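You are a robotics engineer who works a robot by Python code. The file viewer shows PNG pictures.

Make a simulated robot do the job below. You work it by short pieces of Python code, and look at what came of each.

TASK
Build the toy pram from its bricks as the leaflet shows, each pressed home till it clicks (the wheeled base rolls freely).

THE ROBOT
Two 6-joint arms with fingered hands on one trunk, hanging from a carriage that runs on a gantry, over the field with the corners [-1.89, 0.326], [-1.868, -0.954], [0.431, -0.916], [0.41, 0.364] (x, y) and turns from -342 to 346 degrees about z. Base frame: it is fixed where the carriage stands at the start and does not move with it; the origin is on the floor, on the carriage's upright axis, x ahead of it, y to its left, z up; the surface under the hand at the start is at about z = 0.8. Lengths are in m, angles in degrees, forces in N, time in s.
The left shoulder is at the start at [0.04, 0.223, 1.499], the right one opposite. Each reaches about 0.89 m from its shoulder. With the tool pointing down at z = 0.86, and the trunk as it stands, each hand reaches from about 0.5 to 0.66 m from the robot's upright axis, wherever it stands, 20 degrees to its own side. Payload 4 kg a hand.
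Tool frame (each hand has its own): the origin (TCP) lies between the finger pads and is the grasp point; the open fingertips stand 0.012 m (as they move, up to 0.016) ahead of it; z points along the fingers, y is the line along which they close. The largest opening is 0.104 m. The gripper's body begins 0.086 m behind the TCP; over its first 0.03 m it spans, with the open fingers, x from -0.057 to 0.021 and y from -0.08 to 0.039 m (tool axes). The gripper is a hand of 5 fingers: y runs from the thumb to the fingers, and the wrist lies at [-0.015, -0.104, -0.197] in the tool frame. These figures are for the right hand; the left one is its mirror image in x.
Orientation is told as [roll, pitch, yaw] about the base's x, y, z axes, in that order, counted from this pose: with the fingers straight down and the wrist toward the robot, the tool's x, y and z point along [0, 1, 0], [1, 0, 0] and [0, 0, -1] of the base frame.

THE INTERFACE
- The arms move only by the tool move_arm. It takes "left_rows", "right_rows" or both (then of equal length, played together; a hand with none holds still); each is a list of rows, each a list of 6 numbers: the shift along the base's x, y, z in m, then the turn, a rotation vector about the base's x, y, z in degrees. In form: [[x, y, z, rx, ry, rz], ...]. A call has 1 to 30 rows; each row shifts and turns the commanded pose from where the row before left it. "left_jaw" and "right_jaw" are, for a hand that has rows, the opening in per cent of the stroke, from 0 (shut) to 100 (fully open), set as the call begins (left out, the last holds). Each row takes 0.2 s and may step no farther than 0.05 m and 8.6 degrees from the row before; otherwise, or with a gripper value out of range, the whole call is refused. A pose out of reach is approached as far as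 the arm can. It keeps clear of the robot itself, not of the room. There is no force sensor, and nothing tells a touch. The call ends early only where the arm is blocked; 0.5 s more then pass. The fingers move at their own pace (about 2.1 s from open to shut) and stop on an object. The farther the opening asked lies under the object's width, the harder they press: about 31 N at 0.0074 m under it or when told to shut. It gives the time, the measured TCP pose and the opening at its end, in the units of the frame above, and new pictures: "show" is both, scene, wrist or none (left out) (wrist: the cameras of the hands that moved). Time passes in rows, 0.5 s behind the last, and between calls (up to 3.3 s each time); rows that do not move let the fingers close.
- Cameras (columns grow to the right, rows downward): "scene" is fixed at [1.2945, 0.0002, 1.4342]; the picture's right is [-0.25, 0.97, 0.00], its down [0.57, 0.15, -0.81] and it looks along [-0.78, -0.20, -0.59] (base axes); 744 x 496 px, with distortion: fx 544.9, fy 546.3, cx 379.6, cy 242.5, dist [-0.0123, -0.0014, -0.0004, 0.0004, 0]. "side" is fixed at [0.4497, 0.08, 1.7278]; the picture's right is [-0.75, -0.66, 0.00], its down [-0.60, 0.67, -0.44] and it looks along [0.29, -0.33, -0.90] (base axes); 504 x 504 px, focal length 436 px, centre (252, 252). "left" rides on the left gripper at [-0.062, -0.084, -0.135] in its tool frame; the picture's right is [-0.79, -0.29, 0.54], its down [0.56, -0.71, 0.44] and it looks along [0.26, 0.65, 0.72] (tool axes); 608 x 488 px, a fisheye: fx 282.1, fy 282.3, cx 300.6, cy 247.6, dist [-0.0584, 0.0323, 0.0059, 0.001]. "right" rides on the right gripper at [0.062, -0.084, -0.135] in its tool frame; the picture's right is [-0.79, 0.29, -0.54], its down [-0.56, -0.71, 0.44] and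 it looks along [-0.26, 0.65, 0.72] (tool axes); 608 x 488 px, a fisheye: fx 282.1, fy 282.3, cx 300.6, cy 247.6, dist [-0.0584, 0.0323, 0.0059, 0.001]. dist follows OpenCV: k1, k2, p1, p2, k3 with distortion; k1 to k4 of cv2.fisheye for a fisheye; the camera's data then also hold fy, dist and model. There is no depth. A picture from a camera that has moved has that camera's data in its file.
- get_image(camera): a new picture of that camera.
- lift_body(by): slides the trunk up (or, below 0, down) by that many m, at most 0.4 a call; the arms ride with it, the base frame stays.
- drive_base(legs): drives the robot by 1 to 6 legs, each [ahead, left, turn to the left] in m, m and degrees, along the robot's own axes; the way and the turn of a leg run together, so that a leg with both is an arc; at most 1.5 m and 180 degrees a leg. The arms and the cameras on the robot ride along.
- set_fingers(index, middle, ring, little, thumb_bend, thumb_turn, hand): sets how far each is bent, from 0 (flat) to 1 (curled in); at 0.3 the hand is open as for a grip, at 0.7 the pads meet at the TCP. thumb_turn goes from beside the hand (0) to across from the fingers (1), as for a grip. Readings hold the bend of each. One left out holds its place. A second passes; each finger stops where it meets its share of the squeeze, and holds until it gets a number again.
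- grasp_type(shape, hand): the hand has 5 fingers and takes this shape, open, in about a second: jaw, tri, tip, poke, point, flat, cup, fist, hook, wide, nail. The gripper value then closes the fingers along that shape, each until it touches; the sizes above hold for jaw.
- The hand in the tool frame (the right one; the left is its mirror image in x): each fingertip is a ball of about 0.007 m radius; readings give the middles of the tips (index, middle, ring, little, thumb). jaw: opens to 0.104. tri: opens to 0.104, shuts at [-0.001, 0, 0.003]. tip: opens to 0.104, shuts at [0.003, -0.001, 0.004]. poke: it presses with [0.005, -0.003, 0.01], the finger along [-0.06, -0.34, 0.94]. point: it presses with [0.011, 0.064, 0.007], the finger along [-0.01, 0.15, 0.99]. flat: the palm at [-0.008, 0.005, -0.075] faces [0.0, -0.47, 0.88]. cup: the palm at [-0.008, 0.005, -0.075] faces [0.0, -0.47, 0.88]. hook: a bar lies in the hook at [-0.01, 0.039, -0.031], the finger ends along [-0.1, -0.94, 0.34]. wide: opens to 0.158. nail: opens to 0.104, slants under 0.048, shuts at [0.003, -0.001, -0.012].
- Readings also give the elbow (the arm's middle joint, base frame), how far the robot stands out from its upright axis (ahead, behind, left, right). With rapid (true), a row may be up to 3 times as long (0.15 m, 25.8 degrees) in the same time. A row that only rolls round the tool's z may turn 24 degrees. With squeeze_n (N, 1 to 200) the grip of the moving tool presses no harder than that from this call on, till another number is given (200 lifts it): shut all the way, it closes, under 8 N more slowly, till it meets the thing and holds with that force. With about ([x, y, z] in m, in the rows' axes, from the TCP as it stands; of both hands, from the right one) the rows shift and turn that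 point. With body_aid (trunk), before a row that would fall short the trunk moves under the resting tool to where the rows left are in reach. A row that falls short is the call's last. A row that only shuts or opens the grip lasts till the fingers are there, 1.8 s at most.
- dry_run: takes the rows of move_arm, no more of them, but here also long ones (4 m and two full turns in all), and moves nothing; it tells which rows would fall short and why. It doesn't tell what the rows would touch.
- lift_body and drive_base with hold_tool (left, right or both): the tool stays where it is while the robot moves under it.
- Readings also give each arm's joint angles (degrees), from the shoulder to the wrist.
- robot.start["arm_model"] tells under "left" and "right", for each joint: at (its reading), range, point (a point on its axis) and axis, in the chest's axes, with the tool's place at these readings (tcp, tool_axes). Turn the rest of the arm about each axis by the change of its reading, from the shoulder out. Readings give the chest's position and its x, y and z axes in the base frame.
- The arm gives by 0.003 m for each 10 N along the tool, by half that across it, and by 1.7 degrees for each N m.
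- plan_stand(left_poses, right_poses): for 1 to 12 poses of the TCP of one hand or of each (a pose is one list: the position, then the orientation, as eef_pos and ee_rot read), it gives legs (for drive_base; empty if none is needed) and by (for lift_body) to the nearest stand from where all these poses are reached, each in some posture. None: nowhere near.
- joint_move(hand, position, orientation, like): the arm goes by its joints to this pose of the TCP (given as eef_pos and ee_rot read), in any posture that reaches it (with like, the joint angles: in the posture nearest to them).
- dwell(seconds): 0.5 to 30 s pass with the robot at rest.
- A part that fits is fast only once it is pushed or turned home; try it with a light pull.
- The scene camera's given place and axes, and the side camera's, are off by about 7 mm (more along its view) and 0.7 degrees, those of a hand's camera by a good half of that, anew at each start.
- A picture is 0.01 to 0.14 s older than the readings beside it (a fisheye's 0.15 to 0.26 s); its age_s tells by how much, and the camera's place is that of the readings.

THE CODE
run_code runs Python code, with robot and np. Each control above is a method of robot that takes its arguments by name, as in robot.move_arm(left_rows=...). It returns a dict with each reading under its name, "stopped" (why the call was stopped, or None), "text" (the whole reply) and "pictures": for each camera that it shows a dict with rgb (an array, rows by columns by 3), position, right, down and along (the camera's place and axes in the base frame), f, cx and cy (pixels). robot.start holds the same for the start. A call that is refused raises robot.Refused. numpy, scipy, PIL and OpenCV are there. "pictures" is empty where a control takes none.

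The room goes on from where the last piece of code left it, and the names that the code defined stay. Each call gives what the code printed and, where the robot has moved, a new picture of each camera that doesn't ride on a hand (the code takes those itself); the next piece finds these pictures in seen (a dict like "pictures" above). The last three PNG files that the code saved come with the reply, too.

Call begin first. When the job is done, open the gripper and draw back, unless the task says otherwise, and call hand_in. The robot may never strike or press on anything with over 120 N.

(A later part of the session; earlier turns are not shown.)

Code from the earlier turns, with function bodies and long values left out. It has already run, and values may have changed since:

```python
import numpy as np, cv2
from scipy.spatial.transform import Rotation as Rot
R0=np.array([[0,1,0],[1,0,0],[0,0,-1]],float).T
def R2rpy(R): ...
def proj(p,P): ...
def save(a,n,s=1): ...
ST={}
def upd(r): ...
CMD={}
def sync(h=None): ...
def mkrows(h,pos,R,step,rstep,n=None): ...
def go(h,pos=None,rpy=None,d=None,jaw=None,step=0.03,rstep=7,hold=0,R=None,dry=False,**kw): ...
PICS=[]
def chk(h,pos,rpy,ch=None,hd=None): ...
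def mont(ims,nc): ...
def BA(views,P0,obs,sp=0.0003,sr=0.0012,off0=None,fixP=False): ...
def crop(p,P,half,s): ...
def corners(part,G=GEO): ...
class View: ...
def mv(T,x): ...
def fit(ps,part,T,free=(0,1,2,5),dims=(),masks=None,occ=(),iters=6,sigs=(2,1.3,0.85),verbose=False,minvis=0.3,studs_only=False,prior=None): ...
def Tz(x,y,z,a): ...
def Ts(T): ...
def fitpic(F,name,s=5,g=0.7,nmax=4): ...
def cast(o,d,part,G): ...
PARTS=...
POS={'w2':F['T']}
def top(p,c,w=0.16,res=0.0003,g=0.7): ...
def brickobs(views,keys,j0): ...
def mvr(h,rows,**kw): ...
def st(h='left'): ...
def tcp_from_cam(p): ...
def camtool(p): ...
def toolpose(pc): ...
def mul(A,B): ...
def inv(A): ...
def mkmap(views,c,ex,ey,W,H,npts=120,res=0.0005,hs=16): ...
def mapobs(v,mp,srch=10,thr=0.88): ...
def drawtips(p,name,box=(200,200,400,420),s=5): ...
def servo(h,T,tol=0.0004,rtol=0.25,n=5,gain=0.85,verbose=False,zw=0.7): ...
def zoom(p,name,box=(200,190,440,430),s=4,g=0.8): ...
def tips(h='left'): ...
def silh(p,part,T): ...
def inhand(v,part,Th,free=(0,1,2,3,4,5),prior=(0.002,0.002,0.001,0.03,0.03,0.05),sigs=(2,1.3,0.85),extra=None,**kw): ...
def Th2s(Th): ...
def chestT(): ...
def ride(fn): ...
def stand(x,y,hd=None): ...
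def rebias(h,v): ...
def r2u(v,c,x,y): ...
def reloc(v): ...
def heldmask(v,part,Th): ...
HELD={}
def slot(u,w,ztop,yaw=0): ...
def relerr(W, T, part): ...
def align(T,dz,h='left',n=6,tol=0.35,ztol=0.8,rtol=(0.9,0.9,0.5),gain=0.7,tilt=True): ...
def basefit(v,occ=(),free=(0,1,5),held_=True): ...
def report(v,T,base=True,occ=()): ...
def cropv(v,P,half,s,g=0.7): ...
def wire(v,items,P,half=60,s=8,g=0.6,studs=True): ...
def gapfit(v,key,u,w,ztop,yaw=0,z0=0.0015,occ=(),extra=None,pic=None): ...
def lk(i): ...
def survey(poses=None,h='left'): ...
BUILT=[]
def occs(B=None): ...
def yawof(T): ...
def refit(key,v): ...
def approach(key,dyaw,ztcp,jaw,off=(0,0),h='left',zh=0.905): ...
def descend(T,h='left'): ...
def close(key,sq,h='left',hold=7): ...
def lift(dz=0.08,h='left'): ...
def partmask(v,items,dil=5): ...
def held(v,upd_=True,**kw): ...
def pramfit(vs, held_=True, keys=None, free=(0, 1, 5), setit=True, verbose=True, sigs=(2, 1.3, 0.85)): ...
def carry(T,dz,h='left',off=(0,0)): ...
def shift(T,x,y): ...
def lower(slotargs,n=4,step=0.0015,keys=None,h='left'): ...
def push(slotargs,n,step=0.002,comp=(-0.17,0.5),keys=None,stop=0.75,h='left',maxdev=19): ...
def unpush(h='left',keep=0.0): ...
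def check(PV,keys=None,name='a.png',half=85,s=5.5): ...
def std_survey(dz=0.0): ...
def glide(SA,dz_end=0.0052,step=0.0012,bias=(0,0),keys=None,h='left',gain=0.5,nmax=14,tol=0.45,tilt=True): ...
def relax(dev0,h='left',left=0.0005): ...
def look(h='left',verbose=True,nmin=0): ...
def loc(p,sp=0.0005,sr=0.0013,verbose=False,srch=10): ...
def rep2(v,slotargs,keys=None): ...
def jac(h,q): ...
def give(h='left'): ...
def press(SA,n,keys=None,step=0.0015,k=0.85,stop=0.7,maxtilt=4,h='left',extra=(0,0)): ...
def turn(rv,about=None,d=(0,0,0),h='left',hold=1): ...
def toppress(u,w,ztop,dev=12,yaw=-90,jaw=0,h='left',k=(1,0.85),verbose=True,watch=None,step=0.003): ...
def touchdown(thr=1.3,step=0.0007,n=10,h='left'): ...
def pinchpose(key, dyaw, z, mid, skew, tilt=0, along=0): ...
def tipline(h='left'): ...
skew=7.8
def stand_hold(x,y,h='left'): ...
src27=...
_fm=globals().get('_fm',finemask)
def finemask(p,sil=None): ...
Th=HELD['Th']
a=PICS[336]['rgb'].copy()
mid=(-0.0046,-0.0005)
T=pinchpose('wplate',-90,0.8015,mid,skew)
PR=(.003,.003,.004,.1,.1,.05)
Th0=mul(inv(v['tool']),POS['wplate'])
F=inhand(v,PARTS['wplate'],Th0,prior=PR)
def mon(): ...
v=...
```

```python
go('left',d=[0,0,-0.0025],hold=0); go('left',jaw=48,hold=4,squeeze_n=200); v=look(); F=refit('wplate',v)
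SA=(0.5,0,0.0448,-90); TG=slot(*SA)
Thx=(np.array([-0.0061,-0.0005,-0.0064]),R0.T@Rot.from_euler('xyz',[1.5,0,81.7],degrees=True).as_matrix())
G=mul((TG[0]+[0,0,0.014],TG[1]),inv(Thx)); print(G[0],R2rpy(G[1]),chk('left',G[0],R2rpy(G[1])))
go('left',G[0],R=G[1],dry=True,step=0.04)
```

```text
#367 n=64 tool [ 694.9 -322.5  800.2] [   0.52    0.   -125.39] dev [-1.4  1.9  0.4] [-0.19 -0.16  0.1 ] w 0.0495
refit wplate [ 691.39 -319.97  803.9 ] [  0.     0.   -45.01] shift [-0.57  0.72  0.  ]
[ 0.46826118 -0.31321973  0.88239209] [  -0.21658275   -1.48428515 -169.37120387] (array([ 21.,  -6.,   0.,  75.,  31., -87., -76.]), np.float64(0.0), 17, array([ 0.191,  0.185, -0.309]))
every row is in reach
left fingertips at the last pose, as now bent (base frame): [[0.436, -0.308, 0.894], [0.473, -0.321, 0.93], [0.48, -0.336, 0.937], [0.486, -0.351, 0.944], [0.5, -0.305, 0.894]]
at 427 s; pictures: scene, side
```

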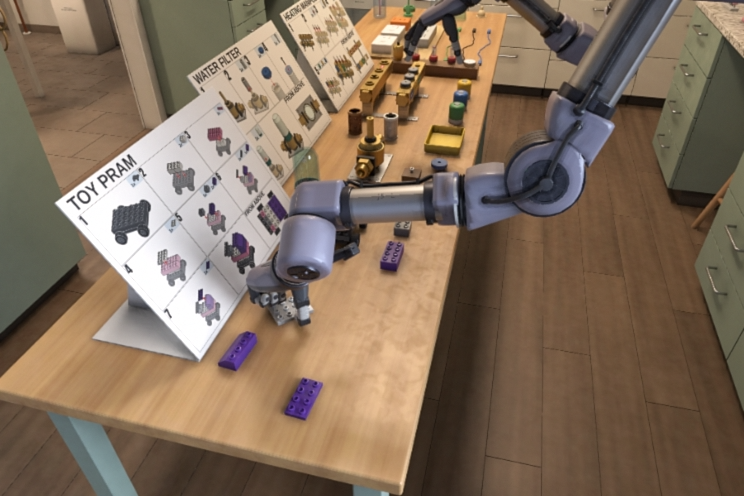

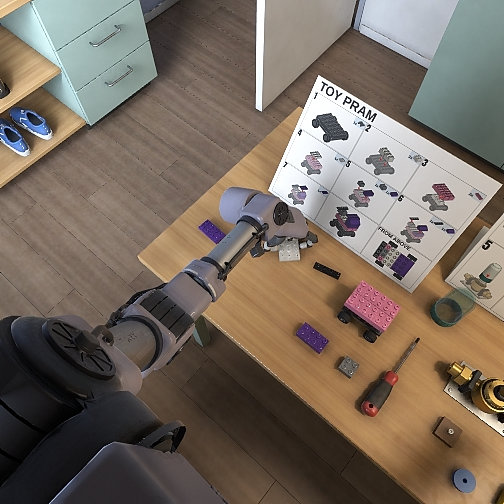

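```python
src28 = r'''
def pathgo(h,wps,step=0.03,rstep=7,hold=1,**kw):
    rows=[]; keep=CMD[h]
    for p,R in wps:
        rows+=mkrows(h,p,R,step,rstep); CMD[h]=(np.array(p,float),R)
    end=CMD[h]; CMD[h]=keep; rows+=[[0.]*6]*hold; assert len(rows)<=30
    r=upd(robot.move_arm(**{h+'_rows':rows},**kw))
    bad=[l for l in r['text'].split('\n') if 'out of reach' in l or 'short' in l or 'blocked' in l]
    if bad or r['stopped']: print(bad); sync(h); raise RuntimeError('fell short')
    CMD[h]=end
def nailpick(key,dyaw,jaw,mid,skew,sq=5,along=0,z0=0.8015):
    T=pinchpose(key,dyaw,z0,mid,skew,along=along); v=look(verbose=False); go('left',d=T[0]-v['tool'][0],R=T[1],step=0.004,hold=1,jaw=jaw); v=servo('left',T,tol=0.0006,rtol=0.5,n=4)
    d0=v['dev'][2]
    for i in range(10):
        go('left',d=[0,0,-0.001],hold=1); v=look(verbose=False)
        if v['dev'][2]-d0>2.6: break
    print('down',v['tool'][0][2]); go('left',jaw=0,squeeze_n=sq,hold=4); tips(); v=look()
    Th0=mul(inv(v['tool']),POS[key]); F=inhand(v,PARTS[key],Th0,prior=PR); HELD.update(key=key,part=PARTS[key],Th=F['T'],F=F); print(Th2s(Th0),Th2s(F['T'])); return v
def held(v,upd_=True,**kw):
    oc=[(p,mul(inv(v['tool']),T)) for p,T in occs()]
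    if HELD['part']['H']<0.01: kw.setdefault('prior',PR); kw.setdefault('sigs',(2,1.3,0.85))
    G=inhand(v,HELD['part'],HELD['Th'],sigs=kw.pop('sigs',(1.3,0.85)),occ=oc,**kw)
    if upd_: HELD['Th']=G['T']
    HELD['F']=G; return mul(v['tool'],G['T'])
'''
open('lib28.py','w').write(src28); exec(src28)
go('left',d=[0,0,0.003],hold=0)
v=nailpick('wplate',-90,48,mid,skew)
go('left',d=[0,0,0.014],step=0.008,hold=1); HELD['Th']=(HELD['Th'][0]+[0,0,0.003],HELD['Th'][1]); v=mon(); rebias('left',v)
assert ST['left_grip_width']>0.039 and HELD['Th'][0][2]<-0.0055
G=mul((TG[0]+[0,0,0.013],TG[1]),inv(HELD['Th'])); p0,R0c=CMD['left']
pathgo('left',[(p0+[0,0,0.02],R0c),(np.array([0.60,-0.315,0.893]),G[1]),(G[0]+[0,0,0.008],G[1]),(G[0],G[1])],step=0.035,rstep=8,hold=2)
v=glide(SA,dz_end=0.0055,step=0.002,keys=['pink1','pink2'],gain=0.65,nmax=8,tilt=False); print(ST['clock'],ST['left_grip_width'])
v=lower(SA,2,keys=['pink1','pink2'],step=0.0013); zoom(v,'a.png')
```

```text
servo 1 left over [ 0.16  0.1  -0.43] [-0.15 -0.03 -0.06] dev [-0.9  1.8 -0.1] n 66
down 0.7970477932274685
left tips [[-7.6, 27.3, -12.6], [9.8, -3.0, -55.0], [-0.1, -30.1, -13.1]] w 0.0414 bend [0.64, 0.98, 1.0, 1.0, 0.41, 1.0]
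#379 n=61 tool [ 695.7 -325.1  796. ] [  -0.05    0.1  -127.11] dev [ 0.2 -0.1  1.9] [ 0.22 -0.02  0.16] w 0.0414
[-6.56 -1.48 -7.9 ] [-0.1  -0.07 82.1 ] [-6.39 -1.35 -8.73] [-0.29  0.15 81.44]
436.4 [-6.73 -1.58 -6.54] [ 1.31 -1.88 81.58] [ 691.11 -318.14  812.1 ] [  1.47  -1.8  -45.56] [[-7.5, 26.6, -12.8], [-0.1, -30.1, -13.1]] 0.0405
#381 n222 rel [ 0.16 -0.55 17.6 ] zlock 17.92 [-2.3 -2.1  1.5] dev [-2.3 -1.4  2.6] inhand [-6.96 -3.12 -8.54] [ 3.59 -4.17 82.45] pram [-0.6 -0.6] -0.65
#382 n219 rel [-1.02 -2.03 16.48] zlock 19.25 [-2.7 -2.1  0.1] dev [-2.  -2.2  3.7] inhand [-6.95 -3.09 -8.44] [ 3.57 -4.08 82.49] pram [0.6 0.4] 0.18
#383 n223 rel [-2.04 -1.67 13.2 ] zlock 16.7 [-2.6 -1.1 -0.4] dev [-2.6 -2.7  4. ] inhand [-6.57 -1.98 -6.81] [ 2.61 -4.15 82.27] pram [0.5 0.4] 0.21
#384 n223 rel [-1.34 -0.7  10.74] zlock 12.7 [-3.  -0.7 -0.3] dev [-2.7 -2.5  4.2] inhand [-6.34 -1.51 -6.13] [ 2.21 -4.49 82.26] pram [0.5 0.4] 0.19
#385 n223 rel [1.28 0.56 9.11] zlock 7.33 [-2.8 -1.8 -0. ] dev [-2.5 -2.4  2.8] inhand [-6.79 -2.67 -7.92] [ 3.27 -4.43 82.47] pram [0.2 0.3] 0.15
#386 n223 rel [1.64 0.67 7.18] zlock 4.94 [-2.3 -1.5  0.2] dev [-1.5 -1.9  3. ] inhand [-6.82 -2.58 -7.79] [ 3.03 -3.87 82.49] pram [-0.1  0.4] -0.08
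#387 n225 rel [1.69 0.52 5.95] zlock 3.8 [-0.4 -1.5  0.6] dev [-1.1 -1.9  3.3] inhand [-6.83 -2.4  -7.95] [ 2.95 -1.97 82.98] pram [-1.   0.2] -0.09
#388 n225 rel [1.16 0.4  5.27] zlock 3.75 [-0.1 -1.   0.4] dev [-0.3 -1.6  3.3] inhand [-6.67 -1.91 -7.23] [ 2.46 -1.75 82.71] pram [-1.3  0.1] -0.1
443.7 0.0404
#389 n222 rel [0.95 0.27 4.91] zlock 3.71 [-0.1 -0.8  0.3] dev [-1.  -1.5  4.3] inhand [-6.81 -1.65 -7.16] [ 2.34 -1.78 83.03] pram [-2.8  0.2] -0.16
#390 n222 rel [1.46 0.44 5.56] zlock 3.7 [-0.1 -0.9  0.4] dev [-1.2 -1.5  5.2] inhand [-7.   -2.35 -8.22] [ 2.47 -1.73 83.16] pram [-2.8  0.2] -0.12
at 445 s; pictures: scene, side, a.png
```

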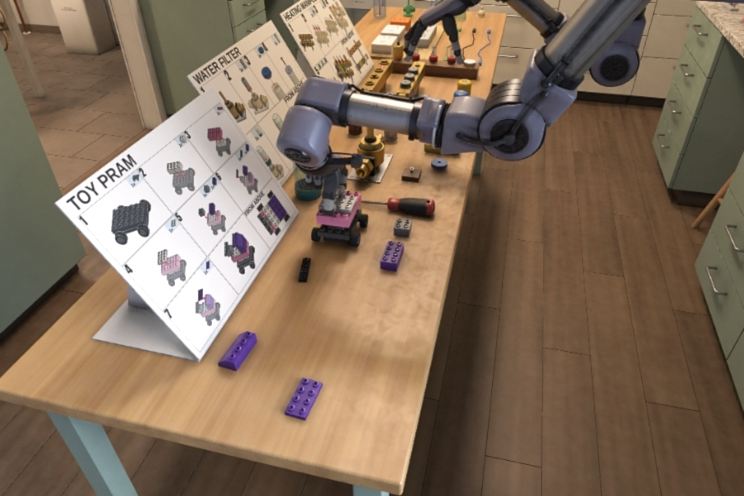

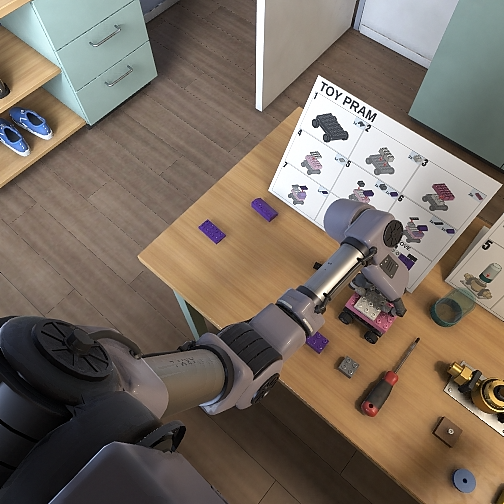

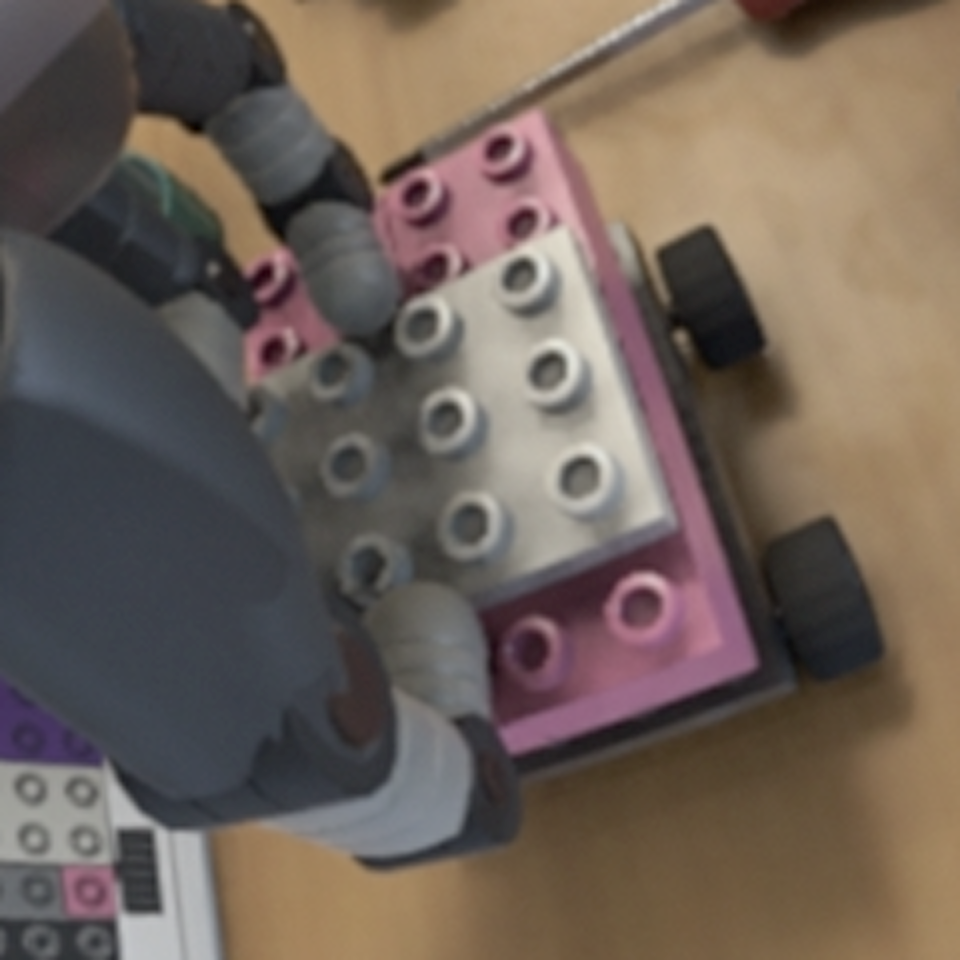

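```python
go('left',d=[0,0,0.0012],hold=0); go('left',jaw=46,hold=3,squeeze_n=200); go('left',d=[0,0,0.04],step=0.006)
upd(robot.grasp_type(shape='tri',hand='left'))
go('left',[0.54,-0.30,0.93],[0,0,-130],jaw=40)
stand(0.25,0.22); v=look(); rebias('left',v)
PV=std_survey(0.025)
B=pramfit(PV,held_=False,keys=['base'],setit=False)
ms=[finemask(v['raw'])&~partmask(v,[(PARTS['wplate'],slot(0.5,0,0.0485,-90))],9) for v in PV]
for k,u,w,z,y in BUILT[2:4]:
    F=fit(PV,PARTS[k],mul(B,mul(inv(POS['base']),slot(u,w,z,y))),masks=ms,studs_only=True,free=(0,1,5),minvis=0.1); print(k,Ts(mul(F['T'],inv(mul(inv(POS['base']),slot(u,w,z,y))))))
F=fit(PV,PARTS['wplate'],mul(B,mul(inv(POS['base']),slot(0.5,0,0.0485,-90))),masks=[finemask(v['raw']) for v in PV],studs_only=True,free=(0,1,2,3,4,5)); print('plate',Ts(mul(F['T'],inv(mul(inv(POS['base']),slot(*SA))))))
save(mont([cropv(v,POS['base'][0]+[0,0,0.025],85,5.5) for v in PV],2),'a.png')
```

```text
chest [0.2496, 0.2202, 1.4205] [0.2499, 0.2216, -90.7]
#391 n=62 tool [ 426.2 -280.3  932.3] [  -0.02   -0.31 -130.47] dev [-1.1 -0.3  1. ] [-0.23  0.21 -0.47] w 0.042
    base [-2.11  0.21  0.  ] 0.15 sd [0.3  0.23] 0.38
  pram [ 457.68 -307.32  830.  ] [0.   0.   2.48] moved [-2.11  0.21] 0.15
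pink1 [ 456.67 -307.44  830.  ] [0.   0.   2.19]
pink2 [ 456.79 -307.29  830.  ] [0.   0.   2.18]
plate [ 456.91 -307.77  833.38] [-0.41 -0.06  2.09]
at 461 s; pictures: scene, side, a.png
```

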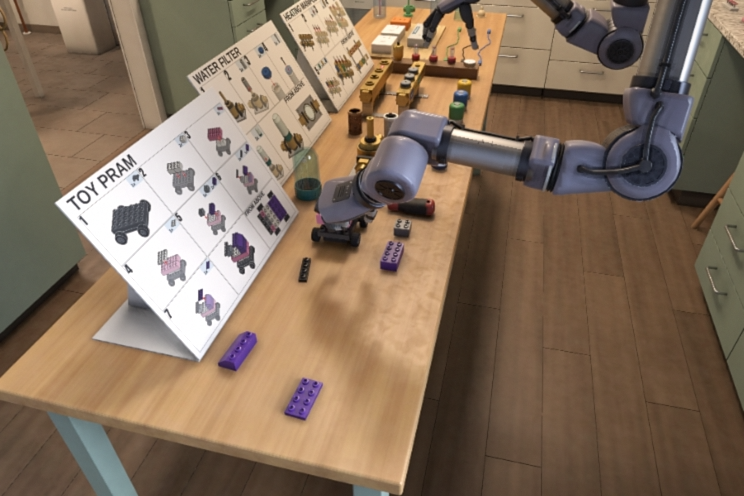

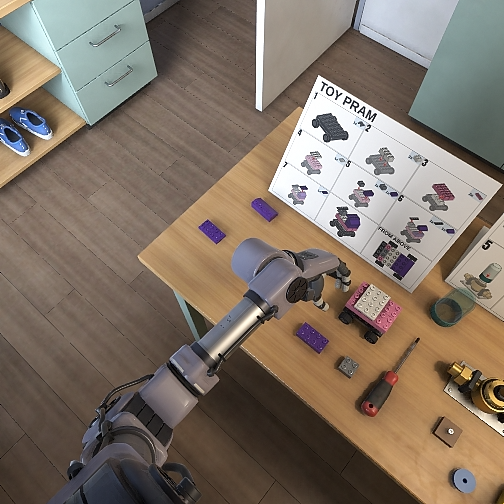

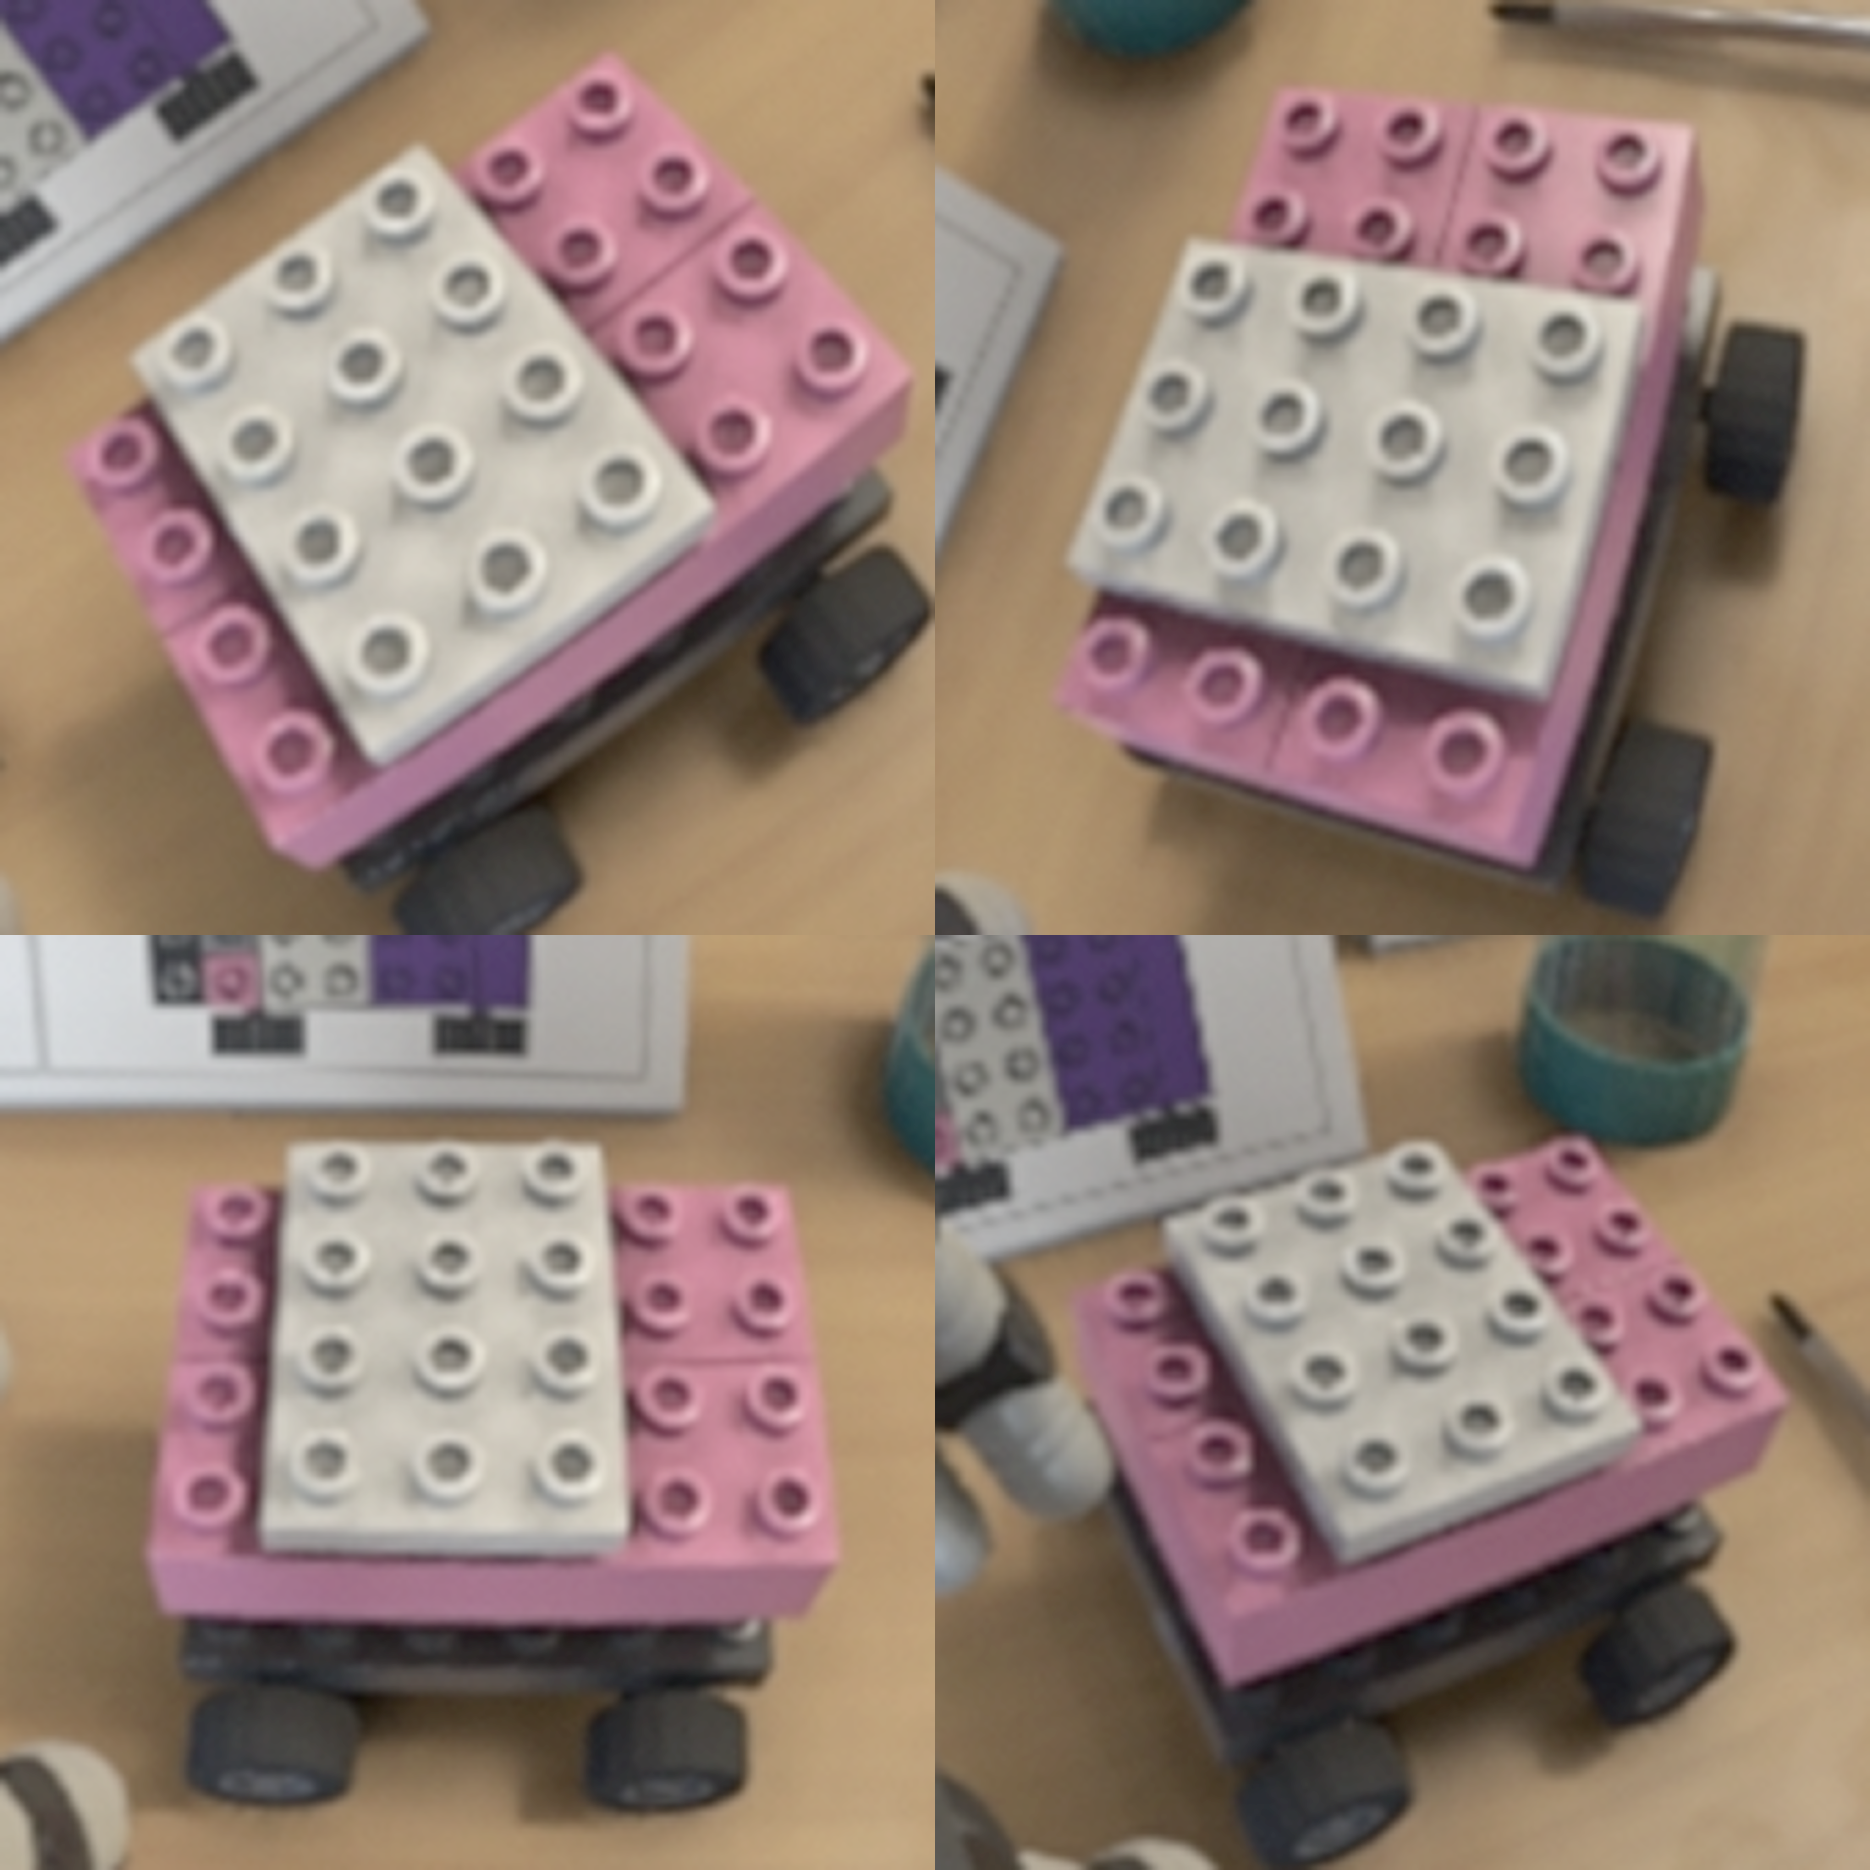

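```python
POS['base']=Tz(0.45678,-0.3074,0.830,2.18)
src29 = r'''
WG={}
def watcher(key,SA,ref,z0=0.0034):
    WG.update(z=z0,B=POS['base'])
    def w(v):
        m=finemask(v['raw']); part=PARTS[key]; B0=POS['base']; rel=lambda s:mul(inv(B0),slot(*s))
        T=mul(WG['B'],rel((SA[0],SA[1],SA[2]+WG['z'],SA[3]))); pm=partmask(v,[(part,T)],7); ds=[];ws=[]
        for k,u,w_,z,y in BUILT:
            if k not in ref: continue
            Tk=mul(WG['B'],rel((u,w_,z,y))); oc=[(PARTS[b[0]],mul(WG['B'],rel(b[1:]))) for b in BUILT if b[0]!=k]
            try: F=fit([v],PARTS[k],Tk,masks=[m&~pm],studs_only=True,free=(0,1),minvis=0.03,occ=oc,prior=(.004,.004,.002,.02,.02,.03))
            except Exception: continue
            if F['V']: ds.append(F['T'][0]-Tk[0]); ws.append(1/(F['sd'][0]**2+1e-8))
        if ds: WG['B']=(WG['B'][0]+np.average(ds,0,ws),WG['B'][1])
        T=mul(WG['B'],rel((SA[0],SA[1],SA[2]+WG['z'],SA[3])))
        F=fit([v],part,T,masks=[m],studs_only=True,free=(2,),minvis=0.03); WG['z']=F['T'][0][2]-0.830-SA[2]
        F2=fit([v],part,F['T'],masks=[m],studs_only=True,free=(2,3,4),sigs=(1.3,0.85),minvis=0.03,prior=(.004,.004,.002,.05,.05,.03))
        return f"gap {WG['z']*1e3:.2f} | {(F2['T'][0][2]-0.830-SA[2])*1e3:.2f} tilt {Rot.from_matrix(F2['T'][1]@T[1].T).as_rotvec(degrees=True)[:2].round(1)} pram {((WG['B'][0]-B0[0])*1e3)[:2].round(1)}"
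    return w
'''
open('lib29.py','w').write(src29); exec(src29)
go('left',[0.53,-0.28,0.925],[0,0,-88],jaw=0,squeeze_n=10)
L=toppress(0.5,0,0.0448+0.0034,dev=18,jaw=3,watch=watcher('wplate',SA,['pink1','pink2'])); save(np.hstack([zoom(L[0],None),zoom(L[-1],None)]),'b.png')
```

```text
servo 1 left over [-1.53  0.45  0.59] [ 0.21  0.19 -0.19] dev [ 3.1 -0.8 -1. ] n 70
  #399 tool-c [ 0.2 -1.2  0.2] give [-1.4 -0.8  3.8] gap 3.50 | 3.79 tilt [-0.9 -0.7] pram [0.7 0.3]
  #400 tool-c [ 0.  -0.7 -0.2] give [-1.2 -1.8  6.4] gap 3.16 | 3.37 tilt [-0.7 -0.5] pram [-0.3  0.3]
  #401 tool-c [ 0.2 -1.3 -0.5] give [-0.7 -4.   9.1] gap 3.12 | 3.60 tilt [-1.3 -0.7] pram [0.4 0.4]
  #402 tool-c [ 0.  -0.4 -1.7] give [-0.6 -4.8 10.9] gap 0.56 | 1.75 tilt [-3.5 -0.1] pram [0.2 0.3]
  #403 tool-c [-0.3  0.4 -2.3] give [-0.6 -5.5 13.3] gap 0.18 | 1.68 tilt [-4.1  0.2] pram [0.2 0.4]
  #404 tool-c [ 0.5  1.3 -2.6] give [ 0.4 -6.2 16. ] gap 0.49 | 1.49 tilt [-3.3  0.3] pram [1.  0.3]
  #405 tool-c [ 0.4  2.2 -2.6] give [ 0.6 -6.9 19. ] gap 0.49 | 1.35 tilt [-3.7  0.4] pram [0.8 0.4]
at 476 s; pictures: scene, side, b.png
```

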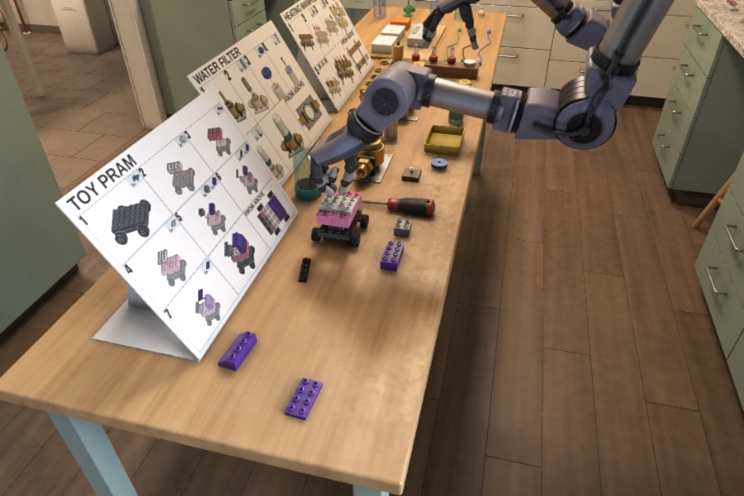

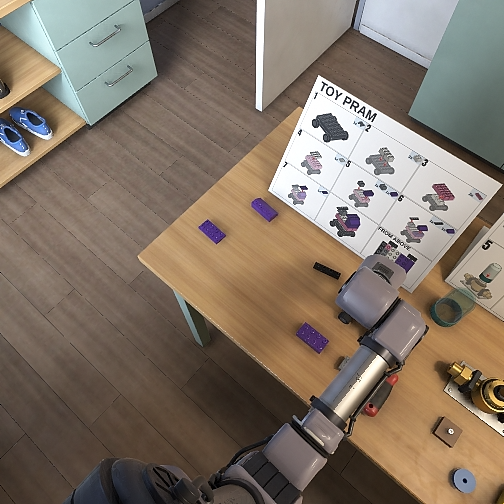

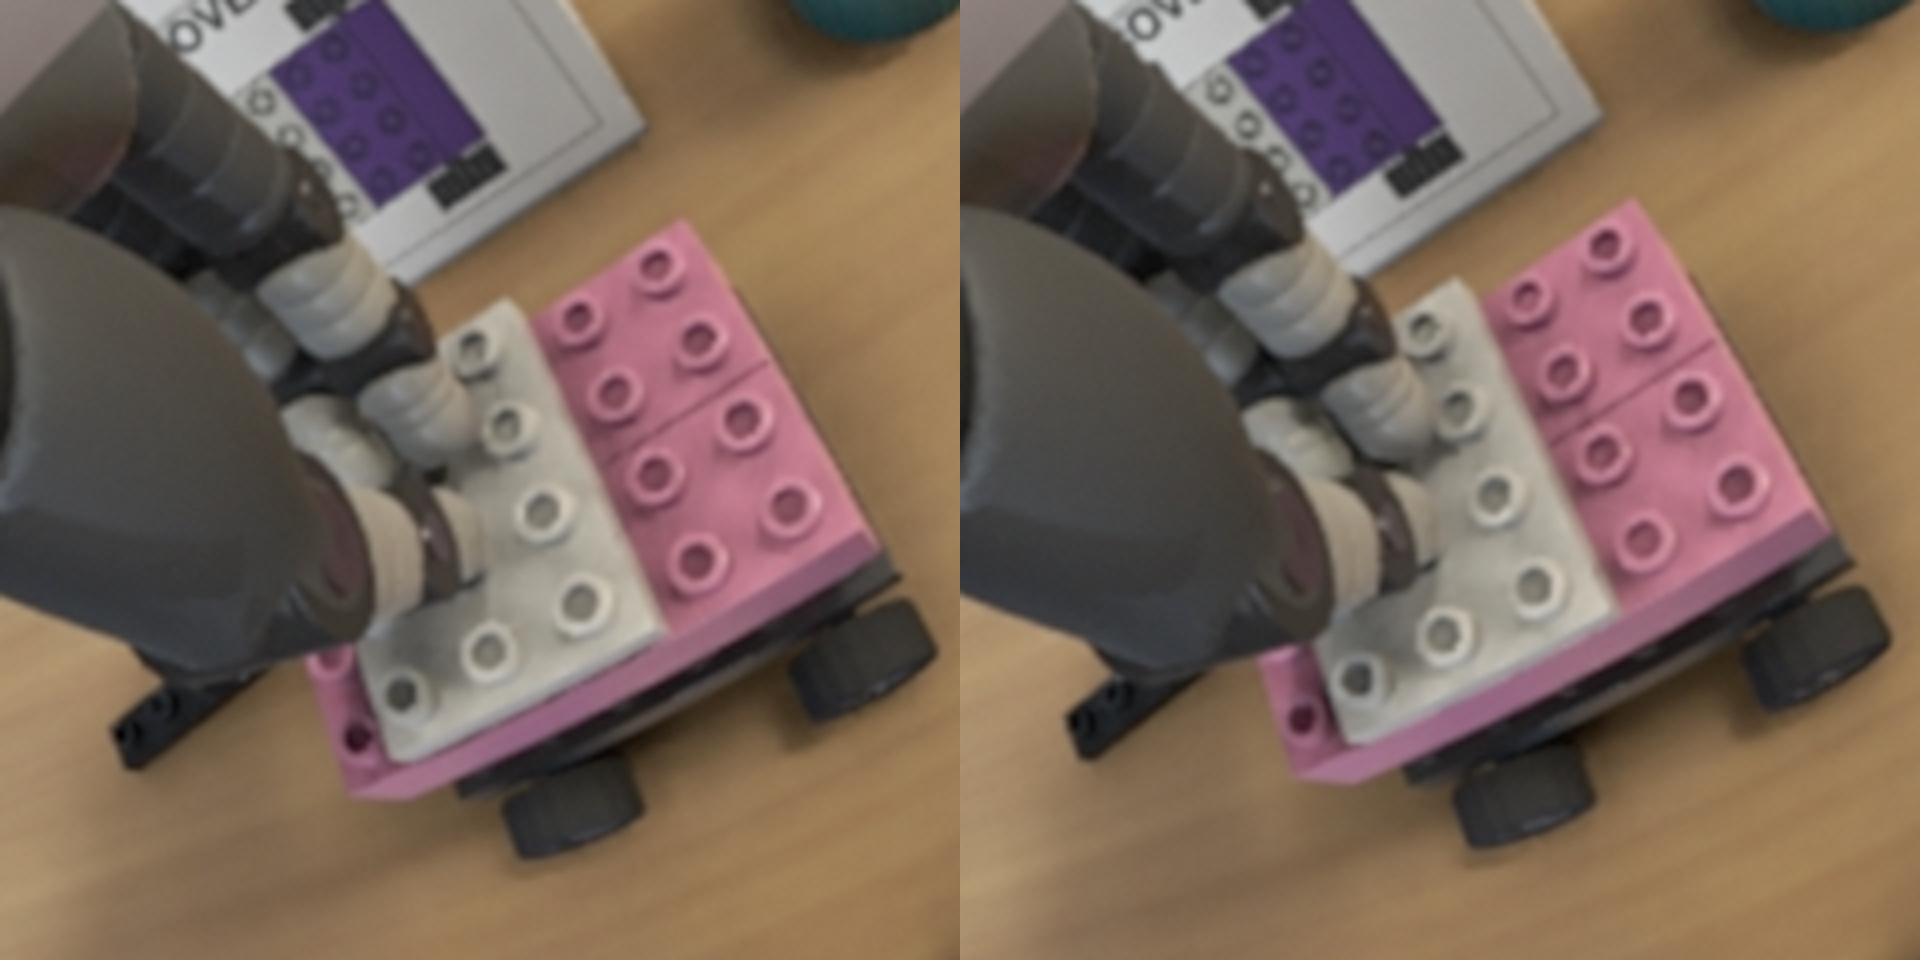

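```python
POS['base']=WG['B']; v=look(verbose=False); wf=watcher('wplate',SA,['pink1','pink2'],z0=0.001); print(wf(v)); POS['base']=WG['B']
L=toppress(0.5,-0.75,0.0448+0.0022,dev=15,jaw=0,k=(1,1.0),watch=watcher('wplate',SA,['pink1','pink2'],z0=0.001)); save(np.hstack([zoom(L[0],None),zoom(L[-1],None)]),'b.png')
BUILT.append(('wplate',)+SA); POS['base']=WG['B']
go('left',d=[0,0,0.01],jaw=40); PV=std_survey(0.025); check(PV,keys=['pink1','pink2','wplate'])
```

```text
gap 1.85 | 2.75 tilt [-2.1 -2.2] pram [-0.6  1.1]
servo 1 left over [-0.63  0.16 -0.28] [-0.15  0.01 -0.18] dev [ 0.2  0.3 -0.4] n 69
  #410 tool-c [ 0.4  0.1 -0.5] give [-0.2  0.2  2.3] gap 1.71 | 2.49 tilt [-1.9 -1.5] pram [ 0.4 -0. ]
  #411 tool-c [-0.2  0.6 -0.7] give [-0.5 -1.1  5. ] gap 1.68 | 2.47 tilt [-1.9 -0.9] pram [-0.2 -0.1]
  #412 tool-c [ 0.3  0.8 -1. ] give [ 0.2 -2.8  7.8] gap 1.61 | 2.42 tilt [-1.8 -1.1] pram [ 0.4 -0.1]
  #413 tool-c [ 0.2  1.2 -1. ] give [ 0.4 -4.3 10.7] gap 1.67 | 2.48 tilt [-1.9 -1.3] pram [ 0.3 -0.1]
  #414 tool-c [ 0.3  1.7 -2. ] give [ 0.8 -5.7 12.7] gap 1.64 | 1.92 tilt [-0.3 -1.1] pram [ 0.5 -0.1]
  #415 tool-c [-0.1  2.1 -3.2] give [ 0.7 -7.2 14.5] gap 1.63 | 1.61 tilt [ 1.2 -1.4] pram [ 0.1 -0.1]
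  #416 tool-c [ 0.5  2.9 -3.4] give [ 1.5 -8.3 17.4] gap 1.43 | 1.33 tilt [ 1.2 -1. ] pram [ 0.7 -0.1]
pram [ 456.9  -306.93  830.  ] [0.  0.  1.1]
   pink1 off [0.07 0.08 0.29] [-0.49  0.23 -0.16] sd [0.07 0.12 0.17] 4
   pink2 off [0.1  0.21 0.26] [-0.57  0.17 -0.07] sd [0.07 0.09 0.14] 4
   wplate off [ 0.07 -0.04  0.  ] [-0.43  0.16  0.04] sd [0.03 0.05 0.07] 4
at 505 s; pictures: scene, side, b.png, a.png
```

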